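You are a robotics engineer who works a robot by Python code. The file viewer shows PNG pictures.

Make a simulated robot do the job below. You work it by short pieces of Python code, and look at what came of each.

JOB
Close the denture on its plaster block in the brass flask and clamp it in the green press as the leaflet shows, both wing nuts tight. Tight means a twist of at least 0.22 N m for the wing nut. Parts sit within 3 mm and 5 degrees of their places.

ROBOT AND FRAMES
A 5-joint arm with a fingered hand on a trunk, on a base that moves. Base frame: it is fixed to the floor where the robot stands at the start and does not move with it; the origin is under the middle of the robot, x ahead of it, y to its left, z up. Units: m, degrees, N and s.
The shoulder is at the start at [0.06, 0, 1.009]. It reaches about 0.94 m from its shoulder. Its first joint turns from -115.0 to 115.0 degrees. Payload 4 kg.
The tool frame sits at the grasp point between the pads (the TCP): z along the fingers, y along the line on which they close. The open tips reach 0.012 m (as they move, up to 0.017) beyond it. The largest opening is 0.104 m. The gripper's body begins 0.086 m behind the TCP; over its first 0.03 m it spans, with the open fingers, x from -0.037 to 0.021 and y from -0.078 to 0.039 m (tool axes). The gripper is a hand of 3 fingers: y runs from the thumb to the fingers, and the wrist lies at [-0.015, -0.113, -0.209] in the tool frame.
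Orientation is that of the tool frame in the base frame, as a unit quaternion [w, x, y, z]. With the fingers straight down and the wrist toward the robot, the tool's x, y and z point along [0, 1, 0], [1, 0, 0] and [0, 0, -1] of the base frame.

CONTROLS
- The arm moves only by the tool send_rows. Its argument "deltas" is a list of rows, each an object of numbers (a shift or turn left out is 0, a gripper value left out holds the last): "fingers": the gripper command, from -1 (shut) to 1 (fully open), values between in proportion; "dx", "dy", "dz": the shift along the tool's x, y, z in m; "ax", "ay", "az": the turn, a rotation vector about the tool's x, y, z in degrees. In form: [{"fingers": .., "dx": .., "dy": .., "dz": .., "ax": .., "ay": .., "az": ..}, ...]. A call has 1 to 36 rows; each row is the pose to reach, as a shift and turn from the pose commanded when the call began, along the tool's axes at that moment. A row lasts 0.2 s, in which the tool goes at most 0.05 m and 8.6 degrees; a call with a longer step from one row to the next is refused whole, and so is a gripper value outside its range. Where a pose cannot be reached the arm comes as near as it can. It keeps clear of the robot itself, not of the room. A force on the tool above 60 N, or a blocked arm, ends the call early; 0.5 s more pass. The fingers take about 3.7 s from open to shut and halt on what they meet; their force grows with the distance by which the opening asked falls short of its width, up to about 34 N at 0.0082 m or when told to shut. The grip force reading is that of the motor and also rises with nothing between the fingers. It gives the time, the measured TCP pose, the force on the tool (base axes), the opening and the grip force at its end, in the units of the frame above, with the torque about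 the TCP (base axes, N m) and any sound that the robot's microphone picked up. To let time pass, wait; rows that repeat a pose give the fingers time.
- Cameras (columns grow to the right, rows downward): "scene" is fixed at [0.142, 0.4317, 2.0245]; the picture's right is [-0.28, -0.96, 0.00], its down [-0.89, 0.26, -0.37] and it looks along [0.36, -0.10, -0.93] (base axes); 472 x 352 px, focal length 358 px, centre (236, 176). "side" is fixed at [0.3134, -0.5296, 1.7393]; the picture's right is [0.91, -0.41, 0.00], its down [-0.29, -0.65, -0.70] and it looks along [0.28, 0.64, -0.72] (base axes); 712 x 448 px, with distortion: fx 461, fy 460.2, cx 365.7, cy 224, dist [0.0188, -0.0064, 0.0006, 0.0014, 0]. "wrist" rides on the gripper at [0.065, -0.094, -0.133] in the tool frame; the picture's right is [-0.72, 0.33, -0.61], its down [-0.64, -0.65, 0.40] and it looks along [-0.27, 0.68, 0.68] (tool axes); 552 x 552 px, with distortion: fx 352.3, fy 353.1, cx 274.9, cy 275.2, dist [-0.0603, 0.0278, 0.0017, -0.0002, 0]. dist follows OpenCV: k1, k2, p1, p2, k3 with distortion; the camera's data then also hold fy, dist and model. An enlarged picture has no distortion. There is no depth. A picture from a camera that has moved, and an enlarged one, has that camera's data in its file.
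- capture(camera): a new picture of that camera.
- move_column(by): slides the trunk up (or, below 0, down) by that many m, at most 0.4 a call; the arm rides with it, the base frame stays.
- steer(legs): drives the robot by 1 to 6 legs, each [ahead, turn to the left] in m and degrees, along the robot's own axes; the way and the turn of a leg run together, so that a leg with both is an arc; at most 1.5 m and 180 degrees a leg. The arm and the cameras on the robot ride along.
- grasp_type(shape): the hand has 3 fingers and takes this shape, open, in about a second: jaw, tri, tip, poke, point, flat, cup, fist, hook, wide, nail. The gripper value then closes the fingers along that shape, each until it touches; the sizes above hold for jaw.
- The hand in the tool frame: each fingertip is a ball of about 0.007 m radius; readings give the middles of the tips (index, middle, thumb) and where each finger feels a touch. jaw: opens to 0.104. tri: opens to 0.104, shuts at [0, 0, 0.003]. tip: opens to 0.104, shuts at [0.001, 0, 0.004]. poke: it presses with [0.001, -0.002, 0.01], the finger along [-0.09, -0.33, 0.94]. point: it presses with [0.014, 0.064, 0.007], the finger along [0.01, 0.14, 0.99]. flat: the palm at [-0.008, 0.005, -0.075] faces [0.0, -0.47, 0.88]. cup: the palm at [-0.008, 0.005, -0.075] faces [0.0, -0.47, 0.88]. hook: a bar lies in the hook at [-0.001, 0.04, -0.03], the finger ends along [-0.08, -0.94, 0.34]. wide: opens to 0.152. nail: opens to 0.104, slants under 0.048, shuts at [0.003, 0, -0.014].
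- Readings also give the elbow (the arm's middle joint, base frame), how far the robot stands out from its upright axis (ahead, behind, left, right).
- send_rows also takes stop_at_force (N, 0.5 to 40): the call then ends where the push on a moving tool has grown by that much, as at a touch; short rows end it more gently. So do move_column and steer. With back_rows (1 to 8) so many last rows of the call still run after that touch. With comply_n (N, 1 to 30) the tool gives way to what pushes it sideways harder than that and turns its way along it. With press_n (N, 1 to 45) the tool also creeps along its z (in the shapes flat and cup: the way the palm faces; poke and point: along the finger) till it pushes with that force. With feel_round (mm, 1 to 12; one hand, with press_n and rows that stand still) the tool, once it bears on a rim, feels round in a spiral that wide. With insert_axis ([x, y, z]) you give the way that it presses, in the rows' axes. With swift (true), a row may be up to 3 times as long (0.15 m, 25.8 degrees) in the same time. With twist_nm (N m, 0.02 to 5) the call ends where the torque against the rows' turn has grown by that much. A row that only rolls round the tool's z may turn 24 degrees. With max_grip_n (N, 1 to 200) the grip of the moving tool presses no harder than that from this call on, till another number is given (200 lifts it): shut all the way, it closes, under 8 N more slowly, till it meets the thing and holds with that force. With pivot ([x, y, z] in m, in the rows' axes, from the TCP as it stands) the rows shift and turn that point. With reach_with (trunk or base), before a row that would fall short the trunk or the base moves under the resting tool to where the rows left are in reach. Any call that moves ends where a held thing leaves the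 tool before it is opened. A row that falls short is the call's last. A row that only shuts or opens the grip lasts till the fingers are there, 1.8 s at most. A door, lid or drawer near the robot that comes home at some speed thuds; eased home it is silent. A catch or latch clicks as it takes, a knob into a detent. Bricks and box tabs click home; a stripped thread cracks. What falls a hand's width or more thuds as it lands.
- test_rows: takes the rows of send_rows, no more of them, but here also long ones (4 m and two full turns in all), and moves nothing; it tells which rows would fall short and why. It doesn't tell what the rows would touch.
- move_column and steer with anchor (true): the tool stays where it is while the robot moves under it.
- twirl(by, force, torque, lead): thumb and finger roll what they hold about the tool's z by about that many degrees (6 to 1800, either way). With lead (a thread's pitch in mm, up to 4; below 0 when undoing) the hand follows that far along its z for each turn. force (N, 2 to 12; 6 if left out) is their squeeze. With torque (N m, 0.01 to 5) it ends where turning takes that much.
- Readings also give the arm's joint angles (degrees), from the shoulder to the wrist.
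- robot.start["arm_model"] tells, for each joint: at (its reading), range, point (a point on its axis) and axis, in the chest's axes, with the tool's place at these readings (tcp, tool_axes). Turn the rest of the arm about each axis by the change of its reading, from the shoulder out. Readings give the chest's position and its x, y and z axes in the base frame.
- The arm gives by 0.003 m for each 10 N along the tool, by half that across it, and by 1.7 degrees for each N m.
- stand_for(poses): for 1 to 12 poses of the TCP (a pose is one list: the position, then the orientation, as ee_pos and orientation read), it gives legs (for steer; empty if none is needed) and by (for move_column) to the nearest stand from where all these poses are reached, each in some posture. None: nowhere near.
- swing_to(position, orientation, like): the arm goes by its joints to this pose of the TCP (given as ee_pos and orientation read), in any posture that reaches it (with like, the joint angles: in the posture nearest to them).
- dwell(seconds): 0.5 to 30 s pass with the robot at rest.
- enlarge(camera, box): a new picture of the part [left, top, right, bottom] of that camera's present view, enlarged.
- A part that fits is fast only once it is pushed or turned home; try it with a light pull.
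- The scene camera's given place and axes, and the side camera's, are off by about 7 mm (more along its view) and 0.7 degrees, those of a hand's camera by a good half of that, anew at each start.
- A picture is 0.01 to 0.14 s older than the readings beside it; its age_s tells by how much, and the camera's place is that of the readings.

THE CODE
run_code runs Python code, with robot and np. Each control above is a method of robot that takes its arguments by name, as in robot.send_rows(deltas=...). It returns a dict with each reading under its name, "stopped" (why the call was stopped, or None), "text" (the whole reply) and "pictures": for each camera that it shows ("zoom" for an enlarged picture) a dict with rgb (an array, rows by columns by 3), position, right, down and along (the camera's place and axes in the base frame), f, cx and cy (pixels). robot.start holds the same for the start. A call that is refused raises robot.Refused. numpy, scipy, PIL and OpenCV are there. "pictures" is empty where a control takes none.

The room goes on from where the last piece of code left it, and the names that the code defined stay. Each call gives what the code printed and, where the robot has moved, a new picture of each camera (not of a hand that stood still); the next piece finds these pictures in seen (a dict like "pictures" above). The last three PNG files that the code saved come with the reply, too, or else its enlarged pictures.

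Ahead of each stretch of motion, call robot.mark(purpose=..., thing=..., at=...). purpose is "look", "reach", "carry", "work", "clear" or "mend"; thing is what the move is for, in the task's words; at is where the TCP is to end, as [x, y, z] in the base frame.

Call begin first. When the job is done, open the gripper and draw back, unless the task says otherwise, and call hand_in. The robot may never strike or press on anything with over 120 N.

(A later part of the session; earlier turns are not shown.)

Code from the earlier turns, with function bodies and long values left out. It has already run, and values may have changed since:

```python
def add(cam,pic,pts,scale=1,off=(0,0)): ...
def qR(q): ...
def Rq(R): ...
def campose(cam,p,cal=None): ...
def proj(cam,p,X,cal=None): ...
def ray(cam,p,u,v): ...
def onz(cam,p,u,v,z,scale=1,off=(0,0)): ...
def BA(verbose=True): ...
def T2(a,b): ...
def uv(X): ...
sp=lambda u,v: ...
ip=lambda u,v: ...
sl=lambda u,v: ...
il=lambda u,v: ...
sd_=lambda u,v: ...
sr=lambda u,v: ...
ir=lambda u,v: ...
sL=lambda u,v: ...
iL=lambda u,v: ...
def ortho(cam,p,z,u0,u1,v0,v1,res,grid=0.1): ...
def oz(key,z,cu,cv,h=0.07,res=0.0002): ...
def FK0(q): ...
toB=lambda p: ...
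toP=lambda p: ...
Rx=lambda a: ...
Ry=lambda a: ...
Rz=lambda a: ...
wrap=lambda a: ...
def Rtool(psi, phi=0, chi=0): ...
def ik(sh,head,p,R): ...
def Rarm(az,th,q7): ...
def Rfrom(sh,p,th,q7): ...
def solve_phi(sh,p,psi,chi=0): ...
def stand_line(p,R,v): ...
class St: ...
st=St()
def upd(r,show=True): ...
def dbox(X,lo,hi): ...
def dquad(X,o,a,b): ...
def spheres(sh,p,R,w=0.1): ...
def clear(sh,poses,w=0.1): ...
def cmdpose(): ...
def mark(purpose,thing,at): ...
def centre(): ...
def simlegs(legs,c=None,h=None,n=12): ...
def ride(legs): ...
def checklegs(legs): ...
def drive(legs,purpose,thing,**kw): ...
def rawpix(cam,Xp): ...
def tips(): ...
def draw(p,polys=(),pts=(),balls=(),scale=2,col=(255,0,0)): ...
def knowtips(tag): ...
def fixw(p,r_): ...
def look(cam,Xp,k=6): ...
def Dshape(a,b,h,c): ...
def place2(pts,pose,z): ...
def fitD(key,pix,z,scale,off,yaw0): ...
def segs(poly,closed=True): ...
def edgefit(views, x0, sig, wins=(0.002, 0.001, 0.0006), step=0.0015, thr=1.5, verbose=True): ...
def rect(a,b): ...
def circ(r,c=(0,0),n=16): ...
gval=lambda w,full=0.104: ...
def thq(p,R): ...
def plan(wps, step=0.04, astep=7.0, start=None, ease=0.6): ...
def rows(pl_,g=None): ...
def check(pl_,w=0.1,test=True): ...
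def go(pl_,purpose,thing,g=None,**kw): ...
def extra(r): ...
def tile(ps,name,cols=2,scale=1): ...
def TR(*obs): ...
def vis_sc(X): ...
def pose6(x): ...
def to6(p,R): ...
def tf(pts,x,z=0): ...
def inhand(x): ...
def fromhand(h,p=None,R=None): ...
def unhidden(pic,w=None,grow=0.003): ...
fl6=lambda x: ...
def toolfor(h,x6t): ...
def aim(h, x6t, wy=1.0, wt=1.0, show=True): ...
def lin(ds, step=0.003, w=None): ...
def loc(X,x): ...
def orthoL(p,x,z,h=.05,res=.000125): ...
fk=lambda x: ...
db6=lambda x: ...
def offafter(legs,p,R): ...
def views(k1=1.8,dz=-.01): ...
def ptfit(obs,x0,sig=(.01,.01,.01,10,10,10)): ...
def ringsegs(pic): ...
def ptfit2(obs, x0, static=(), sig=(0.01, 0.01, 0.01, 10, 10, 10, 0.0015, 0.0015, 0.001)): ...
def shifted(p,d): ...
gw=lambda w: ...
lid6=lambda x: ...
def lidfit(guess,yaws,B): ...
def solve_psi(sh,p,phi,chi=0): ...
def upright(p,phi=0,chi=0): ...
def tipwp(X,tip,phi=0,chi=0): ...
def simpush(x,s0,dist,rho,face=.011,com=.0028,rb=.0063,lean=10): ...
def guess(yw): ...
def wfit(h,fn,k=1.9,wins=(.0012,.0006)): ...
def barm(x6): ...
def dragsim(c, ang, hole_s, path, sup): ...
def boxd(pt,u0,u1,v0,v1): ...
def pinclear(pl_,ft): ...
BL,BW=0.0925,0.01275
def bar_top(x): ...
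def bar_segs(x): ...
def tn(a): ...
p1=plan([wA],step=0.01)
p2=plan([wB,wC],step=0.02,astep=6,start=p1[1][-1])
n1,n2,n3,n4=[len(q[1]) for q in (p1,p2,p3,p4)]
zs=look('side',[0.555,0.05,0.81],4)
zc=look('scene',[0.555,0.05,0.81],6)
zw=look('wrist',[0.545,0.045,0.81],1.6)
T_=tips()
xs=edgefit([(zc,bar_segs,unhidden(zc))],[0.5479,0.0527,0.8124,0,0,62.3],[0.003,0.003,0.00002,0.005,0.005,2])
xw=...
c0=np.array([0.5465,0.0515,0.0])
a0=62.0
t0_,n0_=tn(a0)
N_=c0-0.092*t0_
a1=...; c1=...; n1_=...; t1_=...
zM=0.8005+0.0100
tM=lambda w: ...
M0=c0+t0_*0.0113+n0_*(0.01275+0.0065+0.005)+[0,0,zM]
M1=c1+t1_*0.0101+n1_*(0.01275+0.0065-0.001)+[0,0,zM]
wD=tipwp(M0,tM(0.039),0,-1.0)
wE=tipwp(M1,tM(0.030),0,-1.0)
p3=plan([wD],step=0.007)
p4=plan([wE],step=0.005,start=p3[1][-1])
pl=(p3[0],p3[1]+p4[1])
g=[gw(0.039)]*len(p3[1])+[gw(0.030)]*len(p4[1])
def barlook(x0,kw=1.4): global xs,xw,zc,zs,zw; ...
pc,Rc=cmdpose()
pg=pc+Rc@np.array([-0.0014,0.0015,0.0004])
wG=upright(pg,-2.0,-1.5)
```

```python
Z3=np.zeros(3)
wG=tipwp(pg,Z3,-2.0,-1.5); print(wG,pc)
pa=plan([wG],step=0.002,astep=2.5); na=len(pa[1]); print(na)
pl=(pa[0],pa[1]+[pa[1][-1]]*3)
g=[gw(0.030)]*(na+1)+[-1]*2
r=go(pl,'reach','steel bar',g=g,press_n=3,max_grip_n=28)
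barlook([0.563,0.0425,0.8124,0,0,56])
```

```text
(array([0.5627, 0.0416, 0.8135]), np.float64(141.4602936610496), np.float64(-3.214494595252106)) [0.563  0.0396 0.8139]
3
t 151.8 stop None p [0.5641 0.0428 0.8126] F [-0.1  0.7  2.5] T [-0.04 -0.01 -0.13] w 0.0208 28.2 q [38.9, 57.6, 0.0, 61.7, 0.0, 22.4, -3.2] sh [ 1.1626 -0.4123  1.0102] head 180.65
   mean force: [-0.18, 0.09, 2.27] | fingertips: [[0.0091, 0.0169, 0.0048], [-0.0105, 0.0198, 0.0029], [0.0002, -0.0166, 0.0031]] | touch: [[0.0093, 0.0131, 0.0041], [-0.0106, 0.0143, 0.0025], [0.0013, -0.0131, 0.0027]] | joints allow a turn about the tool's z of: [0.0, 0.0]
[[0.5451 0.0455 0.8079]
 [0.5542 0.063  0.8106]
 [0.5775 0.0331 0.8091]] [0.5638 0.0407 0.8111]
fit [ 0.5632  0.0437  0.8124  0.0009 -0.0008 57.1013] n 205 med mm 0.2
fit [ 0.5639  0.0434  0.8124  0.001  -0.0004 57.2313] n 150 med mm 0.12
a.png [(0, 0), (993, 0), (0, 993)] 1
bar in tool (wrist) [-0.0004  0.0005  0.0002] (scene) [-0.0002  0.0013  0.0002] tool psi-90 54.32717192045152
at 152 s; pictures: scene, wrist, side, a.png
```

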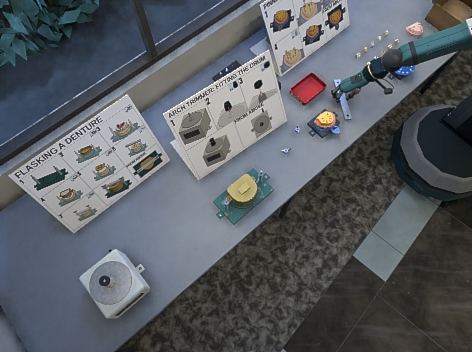

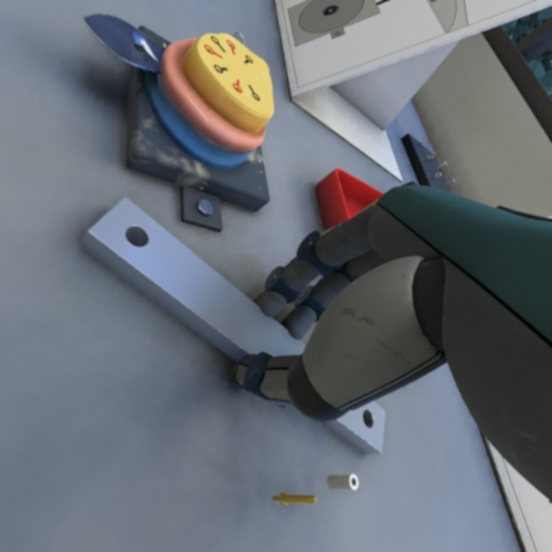

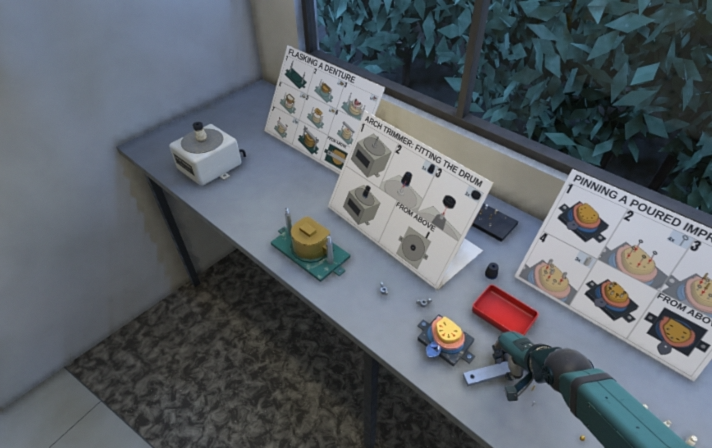

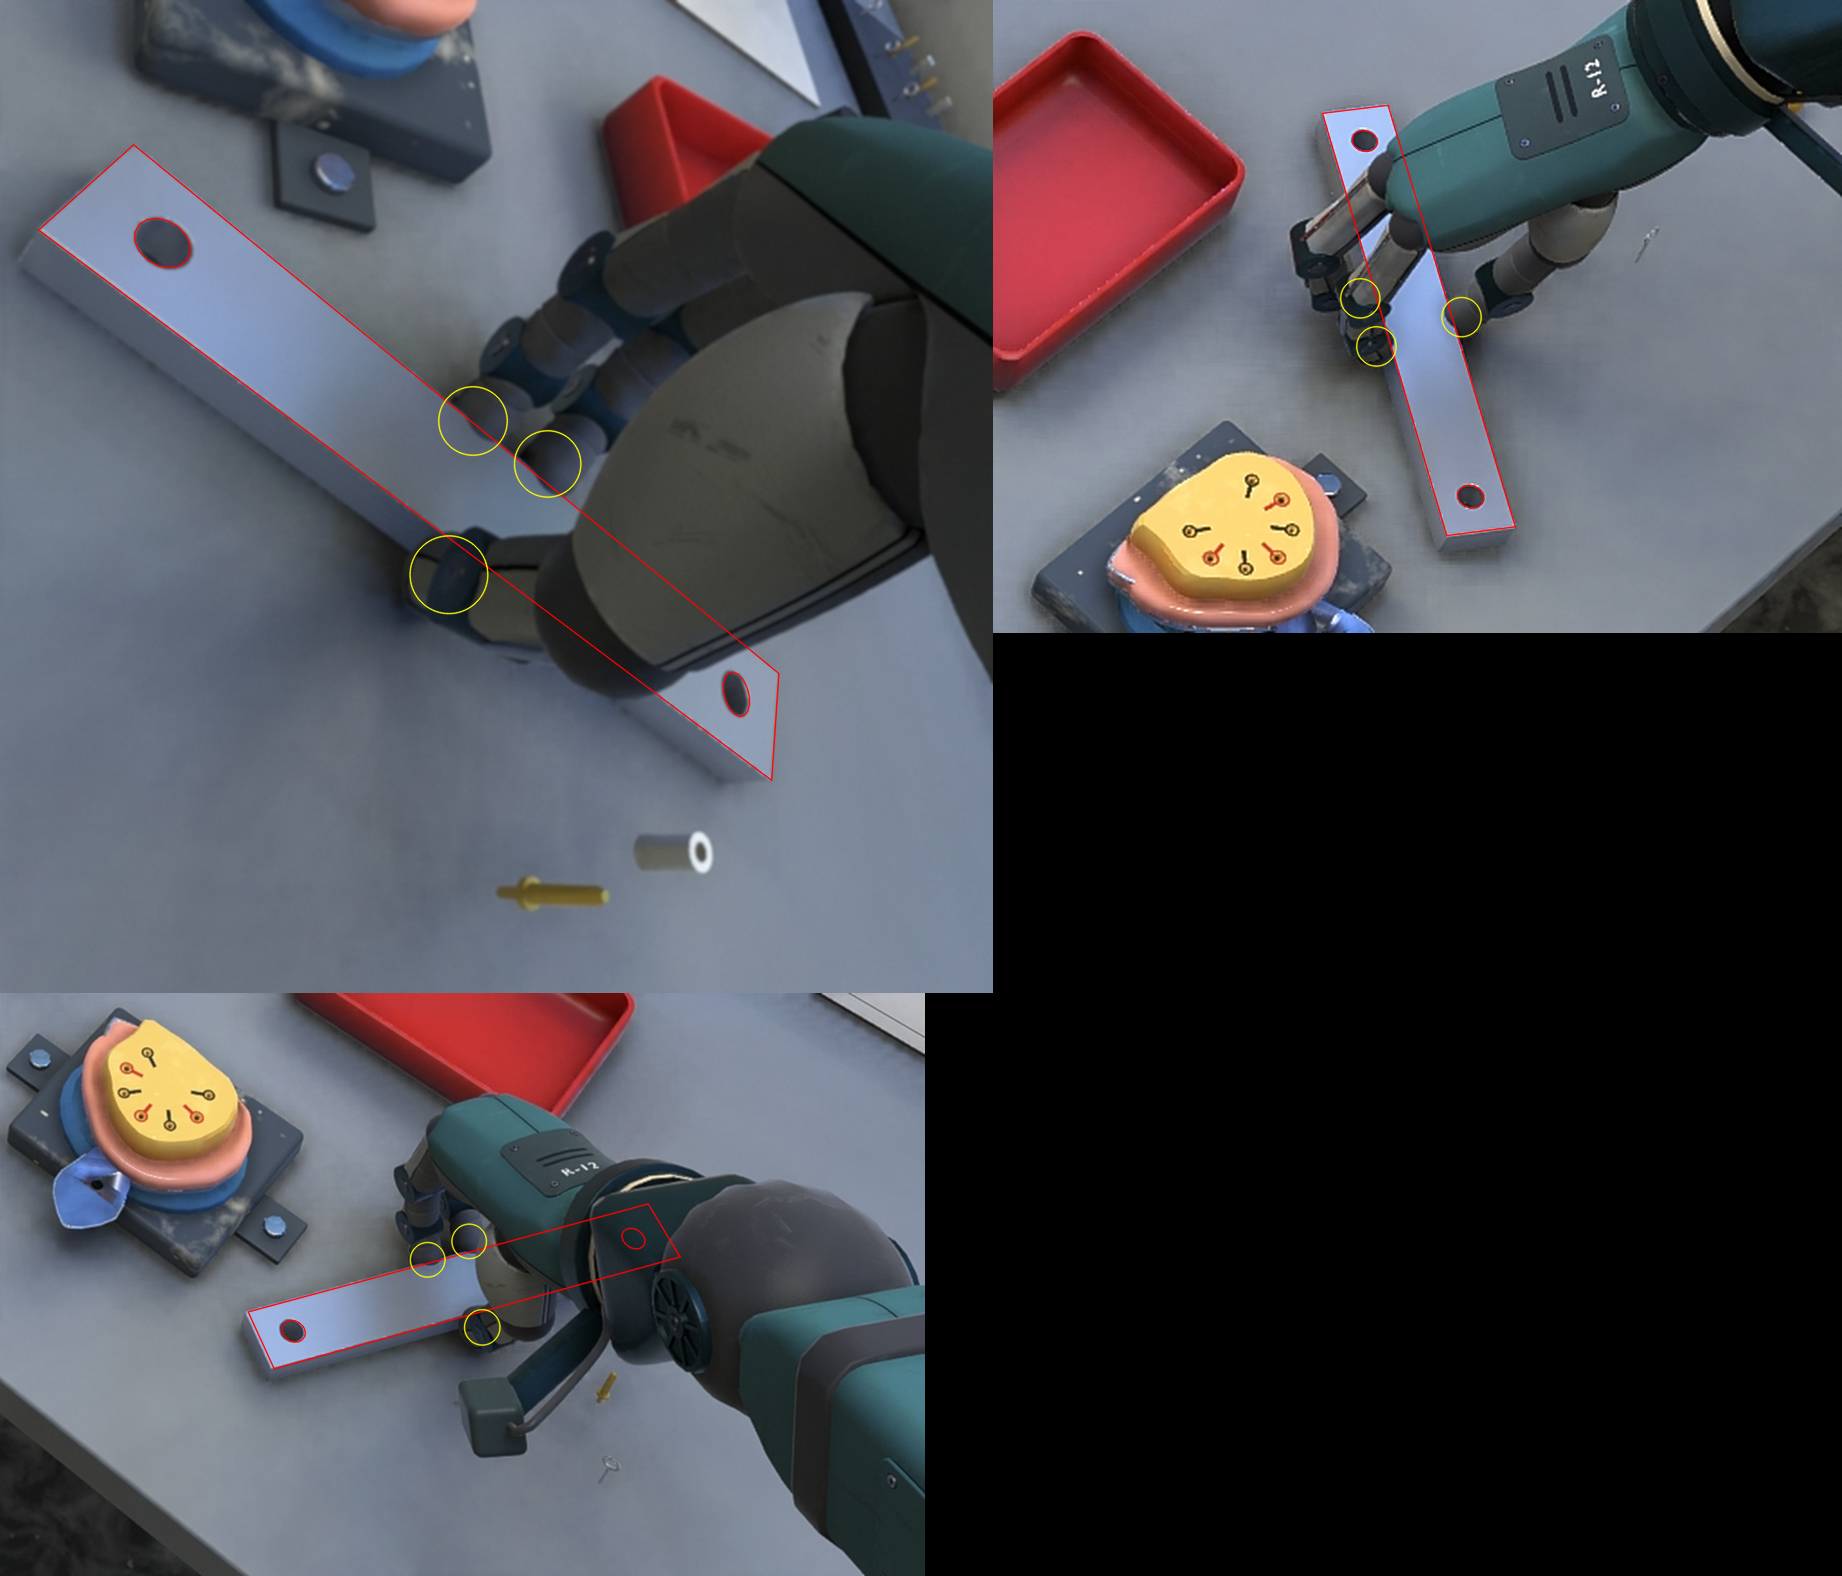

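```python
pl=lin([[0,0,0.016]],step=0.005)
r=go(pl,'carry','steel bar')
def barlook6(x0,kw=1.4,sig=(0.003,0.003,0.002,4,4,4),wins=(0.005,0.003,0.0015,0.0007),ks=4):
    global zs,zc,zw,xa,xw
    X=np.array(x0[:3])
    zs=look('side',X,ks); zc=look('scene',X,6); zw=look('wrist',X,kw)
    T_=tips(); print(T_, cmdpose()[0])
    xa=edgefit([(z,bar_segs,unhidden(z)) for z in (zc,zw)],x0,sig,wins=wins)
    tile([draw(zw,polys=bar_top(xa),scale=1.8),draw(zc,polys=bar_top(xa),scale=1.8),draw(zs,polys=bar_top(xa),scale=1.3)],'a.png',2)
    print('bar in tool',st.R.T@(xa[:3]-st.p),'tool psi-90',np.degrees(np.arctan2(st.R[1,1],st.R[0,1]))-90)
barlook6([st.p[0]-0.0003,st.p[1]+0.0006,st.p[2]-0.0005,0,0,61])
```

```text
t 153.0 stop None p [0.5628 0.0397 0.8256] F [-0.2  0.7 -4.3] T [-0.03 -0.01 -0.02] w 0.0195 27.9 q [38.8, 56.1, 0.0, 61.9, 0.0, 23.6, -3.3] sh [ 1.1616 -0.414   1.0075] head 180.66
   fingertips: [[0.0093, 0.0164, 0.0048], [-0.0105, 0.0198, 0.0029], [-0.001, -0.0174, 0.0026]] | touch: [[0.0096, 0.0116, 0.0039], [-0.0113, 0.0147, 0.0036], [0.0009, -0.0128, 0.0027]] | joints allow a turn about the tool's z of: [0.0, 0.0]
[[0.5441 0.0418 0.8209]
 [0.5528 0.0598 0.8235]
 [0.5776 0.0305 0.8226]] [0.5637 0.0407 0.8271]
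fit [ 0.5627  0.04    0.8246  0.0571  0.4953 60.4777] n 304 med mm 0.12
a.png [(0, 0), (993, 0), (0, 993)] 1
bar in tool [-0.0001  0.0003  0.001 ] tool psi-90 54.439441949937816
at 153 s; pictures: scene, wrist, side, a.png
```

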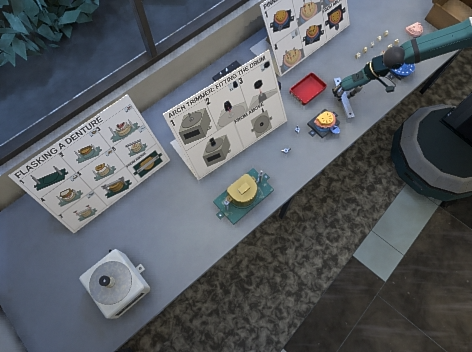

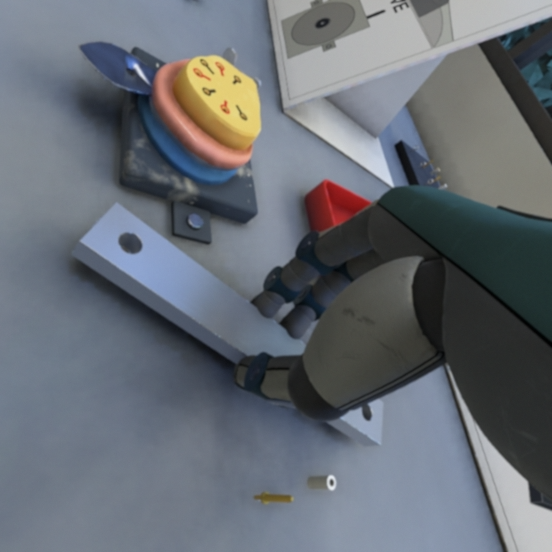

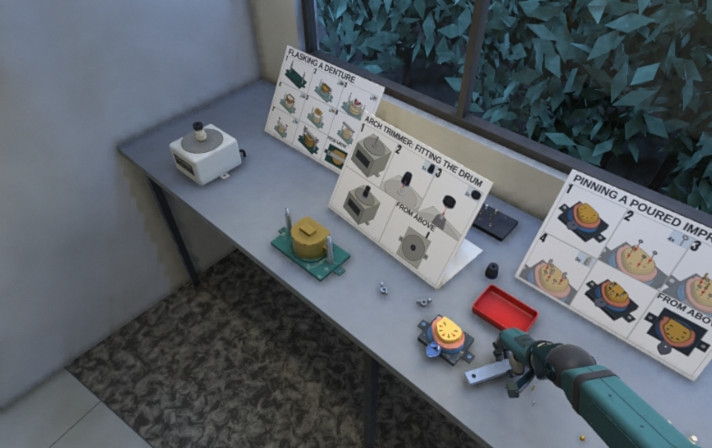

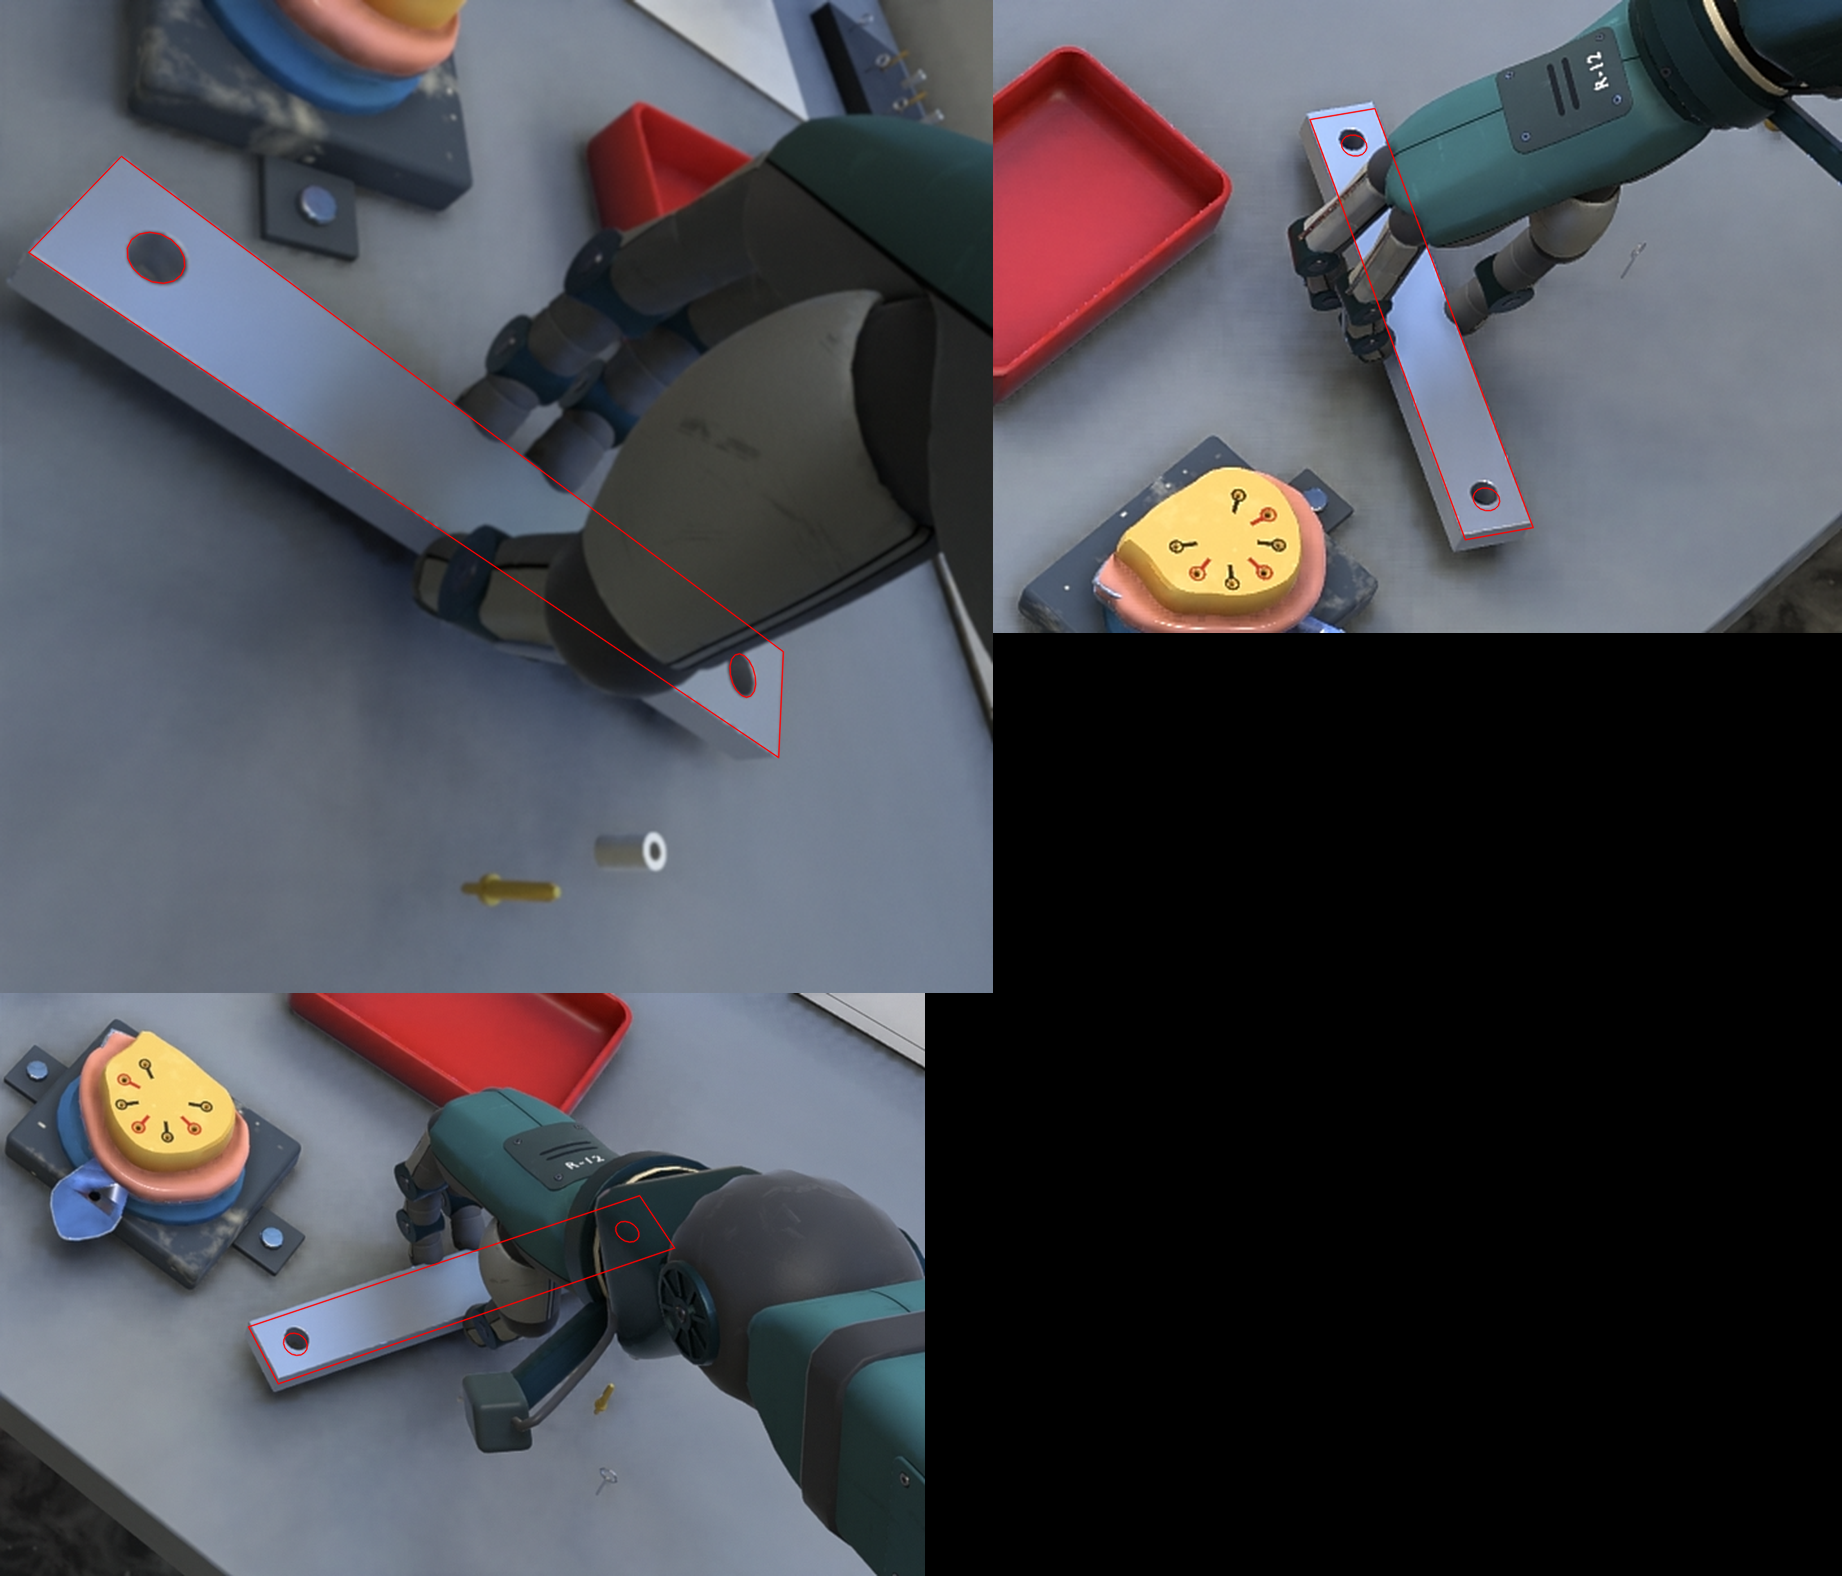

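```python
hb=inhand(xa); print(hb)
pc,Rc=cmdpose()
w1=tipwp(pc+[0.004,-0.002,0.06],Z3,-2,-1.5); w2=tipwp(np.array([0.59,0.005,0.96]),Z3,-2,-1.5)
pl=plan([w1,w2],step=0.03); check(pl,0.025)
r=go(pl,'carry','steel bar')
def barw(h,kw=1.4,show=True):
    global zw,xw
    x0=np.array(fromhand(h)); zw=look('wrist',x0[:3],kw)
    xw=edgefit([(zw,bar_segs,unhidden(zw))],x0,(0.002,0.002,0.002,3,3,3),wins=(0.003,0.0015,0.0007))
    h2=inhand(xw)
    from scipy.spatial.transform import Rotation as Ro
    print('in hand',h2[0].round(4),'change deg',Ro.from_matrix(h2[1]@h[1].T).as_rotvec(degrees=True).round(2))
    if show: tile([draw(zw,polys=bar_top(xw),scale=1.8)],'a.png',1)
    return h2
hb=barw(hb)
legs=[[0.80,0]]; checklegs(legs)
```

```text
(array([-0.0001,  0.0003,  0.001 ]), array([[-0.9937,  0.1056, -0.0381],
       [ 0.1051,  0.9943,  0.0158],
       [ 0.0396,  0.0117, -0.9991]]))
6 rows ok True qmin [38. 39. 62. 25. -3.] qmax [39. 54. 70. 32. -3.] {'red': (0.049, 'fing'), 'imp': (0.039, 'fing')}
every row is in reach
t 154.6 stop None p [0.5886 0.004  0.9609] F [-0.1  0.6 -4.9] T [-0.04  0.02  0.01] w 0.0195 28.0 q [37.8, 39.1, 0.0, 70.1, 0.0, 32.2, -2.9] sh [ 1.1618 -0.4134  1.0087] head 180.66
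   fingertips: [[0.0032, 0.0174, 0.0036], [-0.0119, 0.0176, 0.0032], [0.0015, -0.0164, 0.003]] | touch: [[0.0045, 0.0137, 0.0042], [-0.0113, 0.0117, 0.0033], [0.0011, -0.0133, 0.0035]] | joints allow a turn about the tool's z of: [0.0, 0.0]
fit [ 0.5896  0.0055  0.9596 -4.622   0.306  63.5455] n 47 med mm 0.24
in hand [-0.0017 -0.      0.0014] change deg [ 2.87  3.7  -2.39]
a.png [(0, 0)] 1
end sh [ 0.3618 -0.4226  1.0087] head 180.7 tcp [-0.2114 -0.0052  0.9609] arm {'postR': (0.042, 'fing'), 'postL': (0.043, 'fing')} max v -0.413 leg 0.379 wall 1.272
at 155 s; pictures: scene, wrist, side, a.png
```

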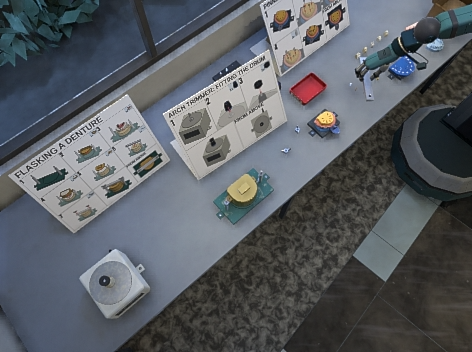

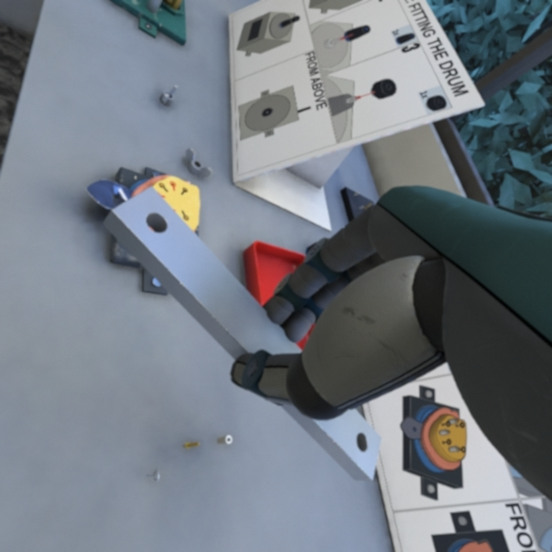

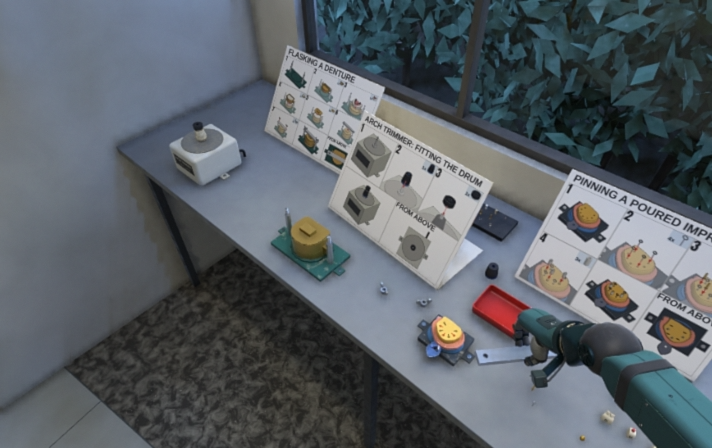

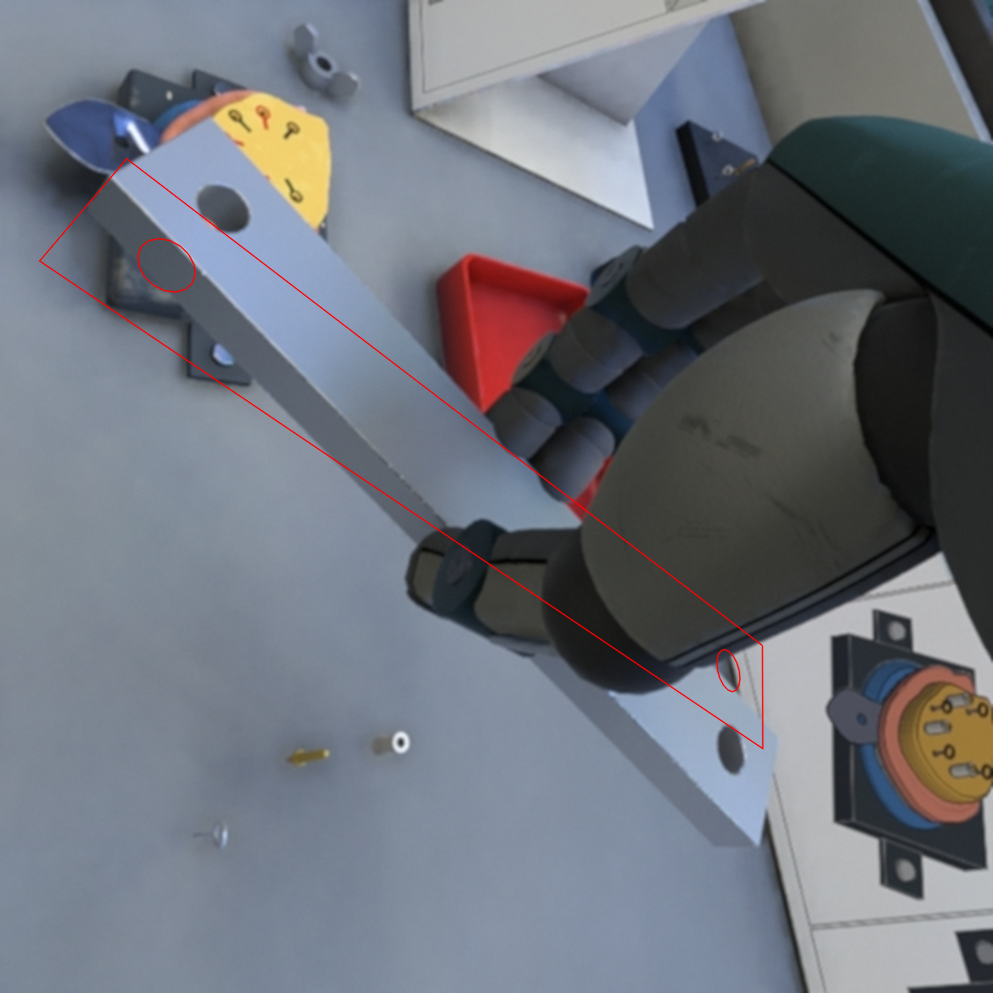

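```python
x0=np.array([st.p[0],st.p[1],st.p[2]-0.001,0,0,46.])
zc=look('scene',x0[:3],5); zs=look('side',x0[:3],3.5); zw=look('wrist',x0[:3],1.4)
for a_ in (42,45,48):
    x0[5]=a_
    xw=edgefit([(zw,bar_segs,unhidden(zw))],x0,(0.002,0.002,0.002,3,3,3),wins=(0.006,0.004,0.003,0.0015,0.0007))
hb=inhand(xw); print(hb)
tile([draw(zw,polys=bar_top(xw),balls=tips(),scale=1.8),draw(zc,polys=bar_top(xw),scale=1.8),draw(zs,polys=bar_top(xw),scale=1.3)],'a.png',2)
print('tool psi-90',np.degrees(np.arctan2(st.R[1,1],st.R[0,1]))-90)
r0=robot.capture(camera='wrist'); print(r0['text'])
```

```text
fit [ 0.5913  0.0047  0.9622 -1.1891  0.9133 49.0621] n 146 med mm 0.05
fit [ 0.5913  0.0047  0.9622 -1.2111  0.9153 49.0834] n 146 med mm 0.06
fit [ 0.5915  0.0046  0.9624 -1.1902  0.8199 49.0158] n 146 med mm 0.05
(array([-0.0022, -0.002 , -0.0015]), array([[-0.9928, -0.1056, -0.0569],
       [-0.1073,  0.9939,  0.0271],
       [ 0.0536,  0.033 , -0.998 ]]))
a.png [(0, 0), (993, 0), (0, 993)] 1
tool psi-90 55.13652664625067
taken
at 155 s; pictures: a.png
```

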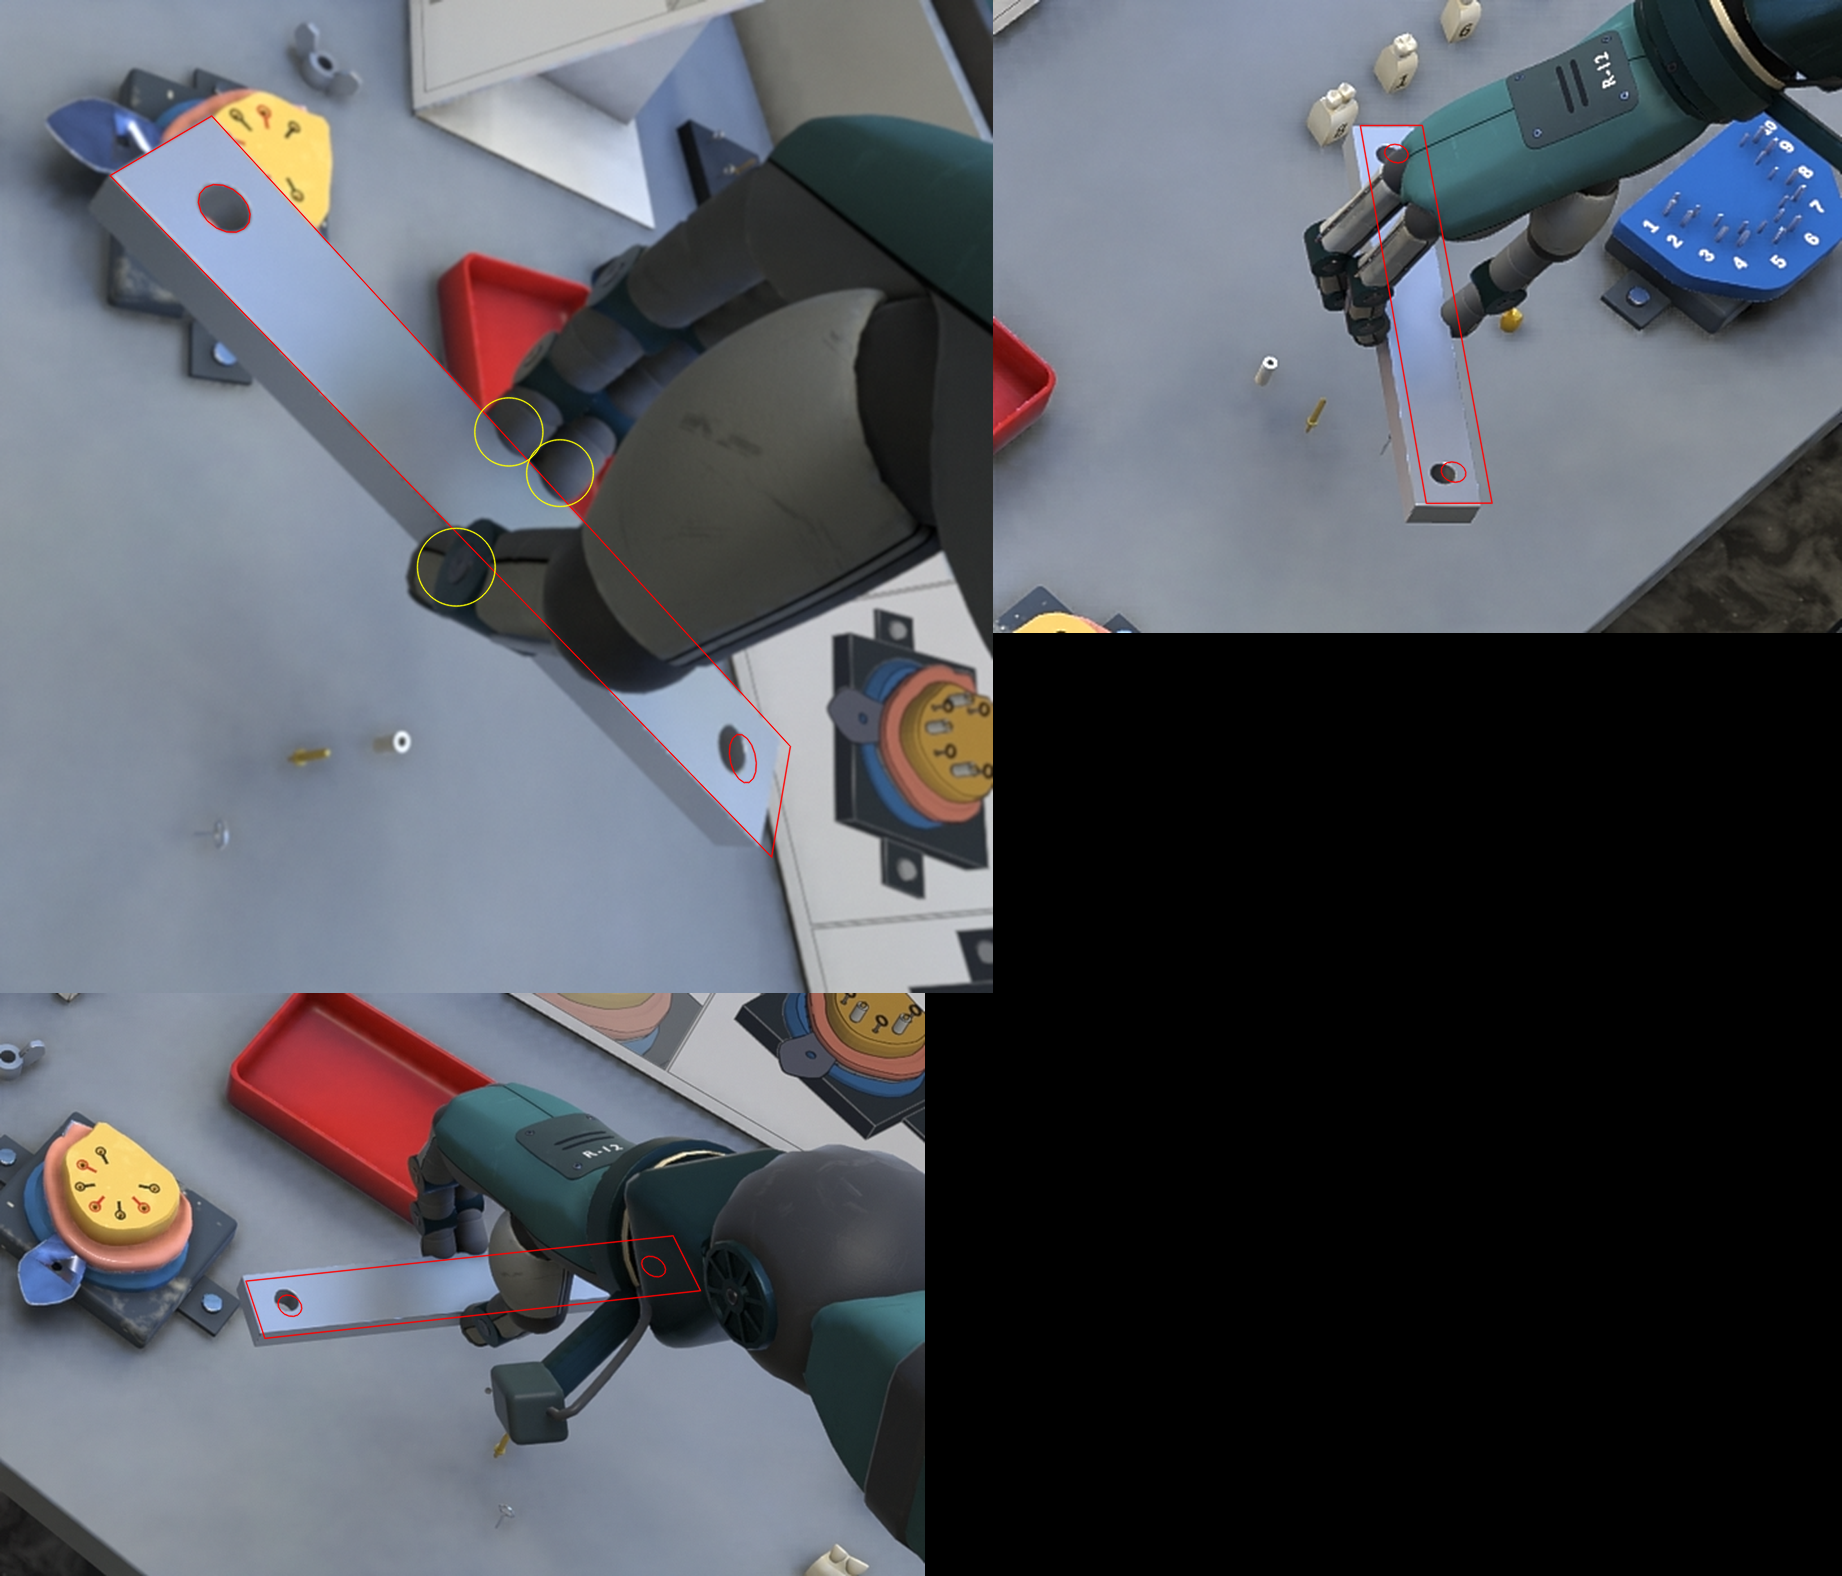

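```python
hN,hF=(-0.078,0,0),(0.078,0,0)
obs=[(zw,1.8,(0,0),[(hN,(224,208)),(hF,(731.5,749)),((-BL,-BW,0),(111,176)),((-BL,BW,0),(212,117)),((BL,-BW,0),(759,845))]),
     (zc,1.8,(993,0),[(hN,(1442,473)),((BL,BW,0),(1352,126))]),(zs,1.3,(0,993),[(hN,(286,1300))])]
xa,dw=ptfit2(obs,xw)
xw=edgefit([(zw,bar_segs,unhidden(zw))],np.r_[xa[:3]-dw,xa[3:]],(0.001,0.001,0.001,2,2,2),wins=(0.0012,0.0006))
hb=inhand(xw); print(hb)
ftl=(np.array(st.r['fingertips'])-hb[0])@hb[1]; print('tips in bar frame mm',(ftl*1000).round(1))
tile([draw(zw,polys=bar_top(xw),balls=tips(),scale=1.8),draw(zc,polys=bar_top(xa),scale=1.8),draw(zs,polys=bar_top(xa),scale=1.3)],'a.png',2)
```

```text
ptfit [ 0.5894  0.007   0.9606 -0.1768  1.7239 48.7483  0.0001  0.0013  0.0012] max mm 0.33
fit [ 0.5902  0.0053  0.9608 -0.9804  1.6303 49.3082] n 145 med mm 0.05
(array([-0.002 , -0.0007,  0.0002]), array([[-0.9929, -0.1011, -0.0619],
       [-0.1021,  0.9947,  0.0134],
       [ 0.0602,  0.0196, -0.998 ]]))
tips in bar frame mm [[ -6.8  17.5  -3.5]
 [  8.2  19.2  -2.1]
 [ -1.7 -16.   -3.2]]
a.png [(0, 0), (993, 0), (0, 993)] 1
at 155 s; pictures: a.png
```

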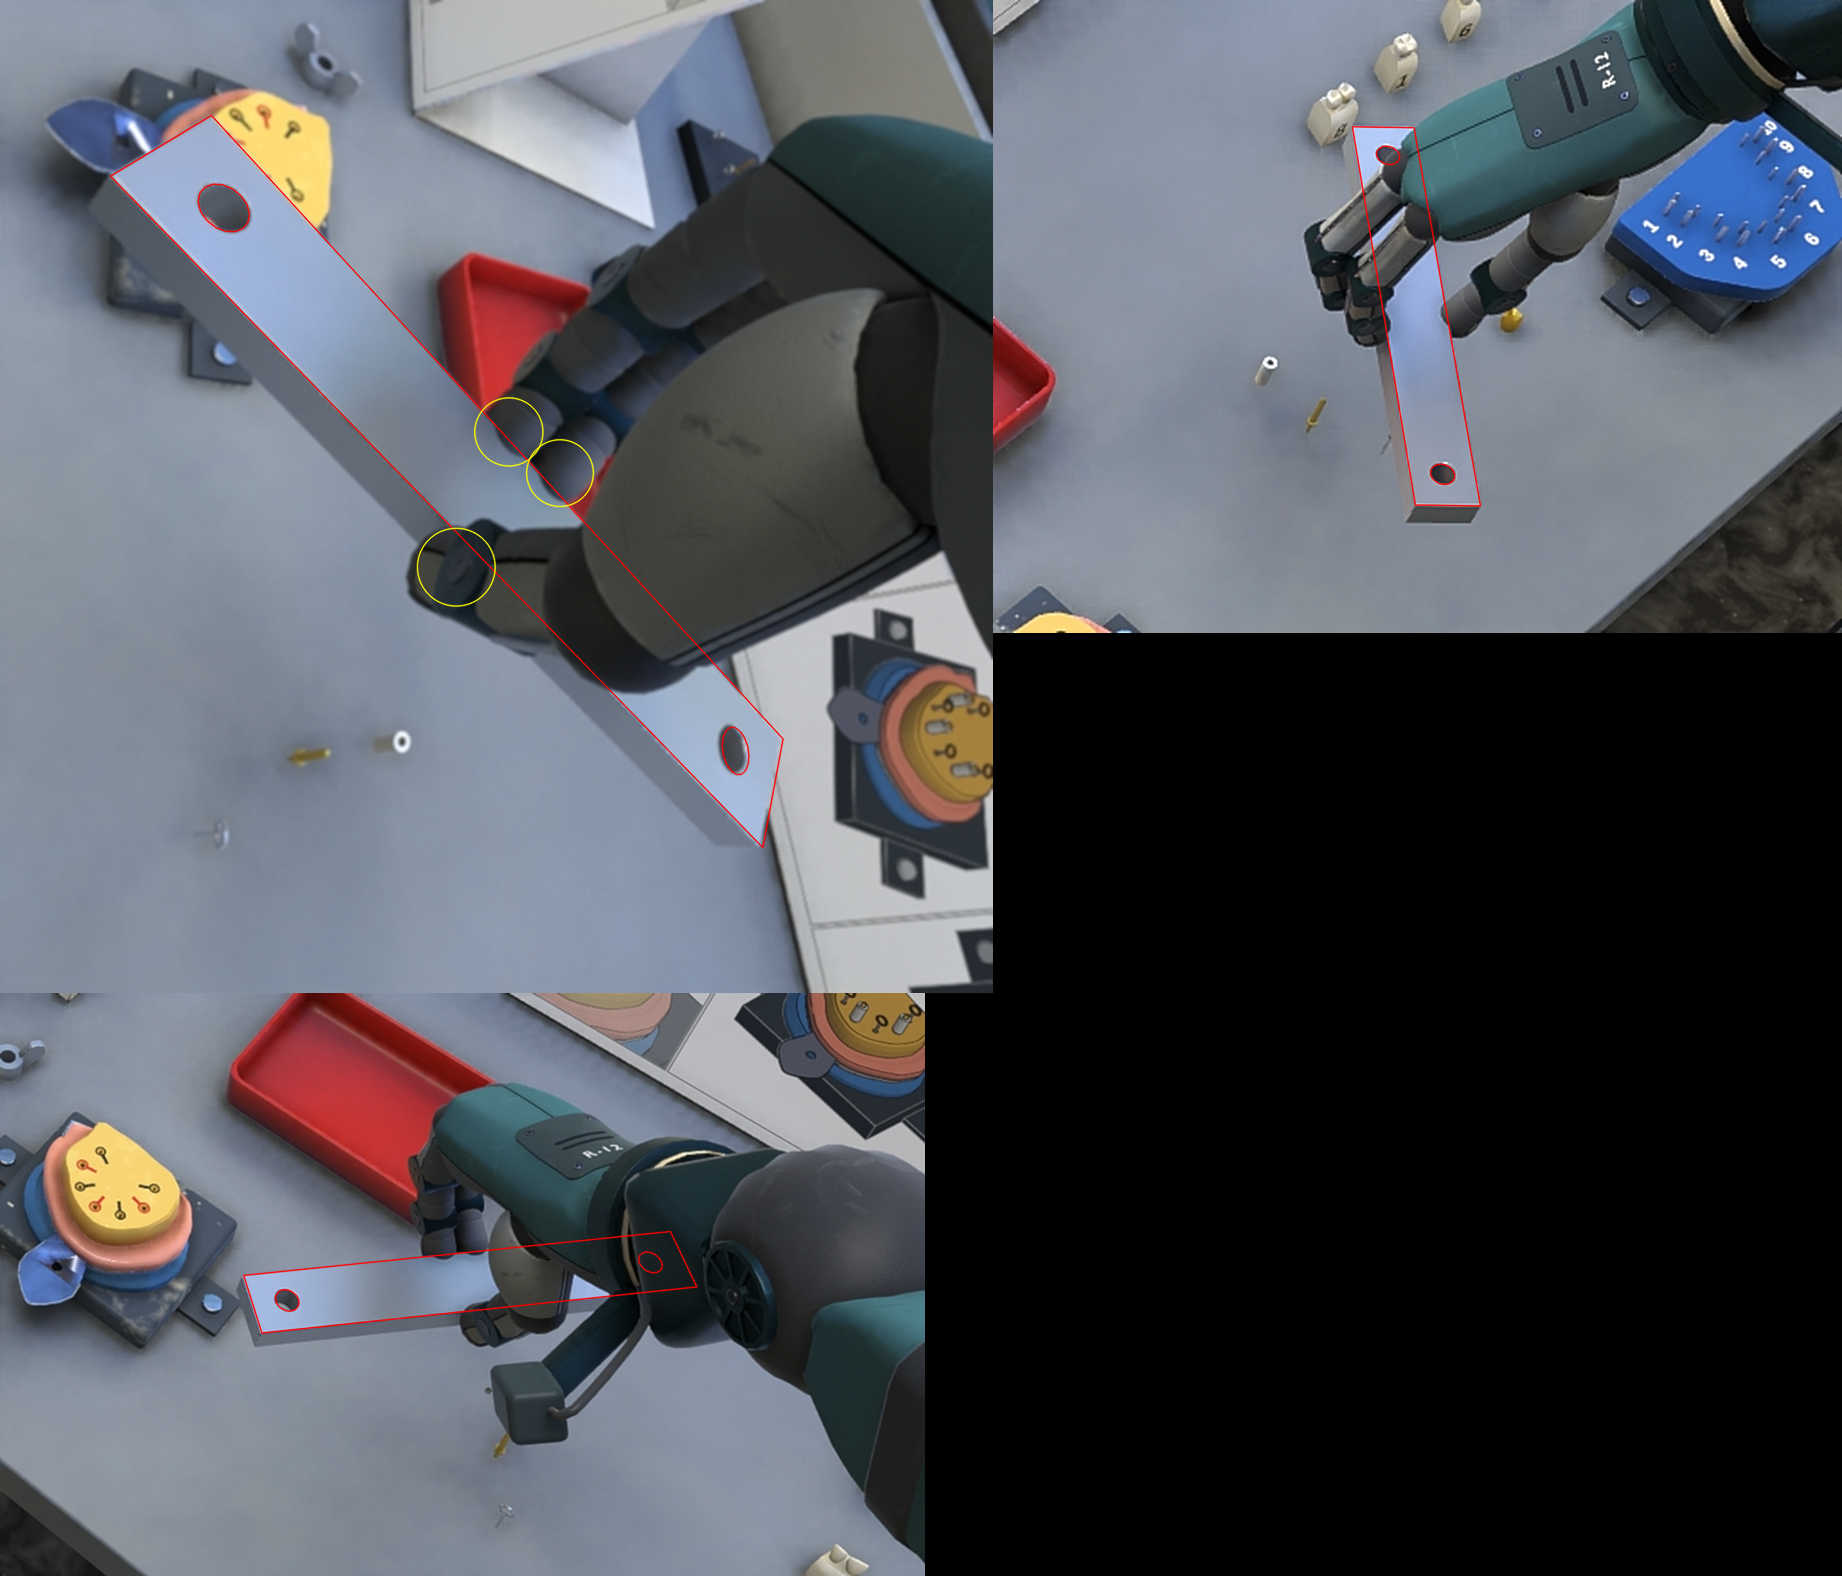

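```python
r=drive([[0.80,0]],'carry','steel bar'); extra(r)
hb=barw(hb); print('tips in bar frame mm',(((np.array(st.r['fingertips'])-hb[0])@hb[1])*1000).round(1))
```

```text
end sh [ 0.3618 -0.4226  1.0087] head 180.7 tcp [-0.2114 -0.0052  0.9609] arm {'postR': (0.042, 'fing'), 'postL': (0.043, 'fing')} max v -0.413 leg 0.379 wall 1.272
t 159.1 stop None p [-0.2092  0.0068  0.9592] F [-1.3  0.4 -4.9] T [0.01 0.02 0.01] w 0.0199 28.1 q [37.9, 39.1, 0.0, 70.1, 0.0, 32.3, -2.9] sh [ 0.3582 -0.4179  1.0072] head 180.01
time: 159.1
   fingertips: [[0.004, 0.018, 0.0037], [-0.0114, 0.019, 0.0036], [-0.0023, -0.016, 0.0016]] | touch: [[0.0022, 0.015, 0.0034], [-0.011, 0.0136, 0.0028], [-0.0026, -0.0126, 0.0015]]
fit [-0.2061  0.0087  0.9577 -0.6314 -0.995  45.7018] n 49 med mm 0.27
in hand [-0.0032 -0.0014  0.0015] change deg [ 1.88 -1.76  2.79]
a.png [(0, 0)] 1
tips in bar frame mm [[-10.1  18.2  -1.5]
 [  5.   21.5  -0.9]
 [  1.3 -14.5  -0.7]]
at 159 s; pictures: scene, wrist, side, a.png
```

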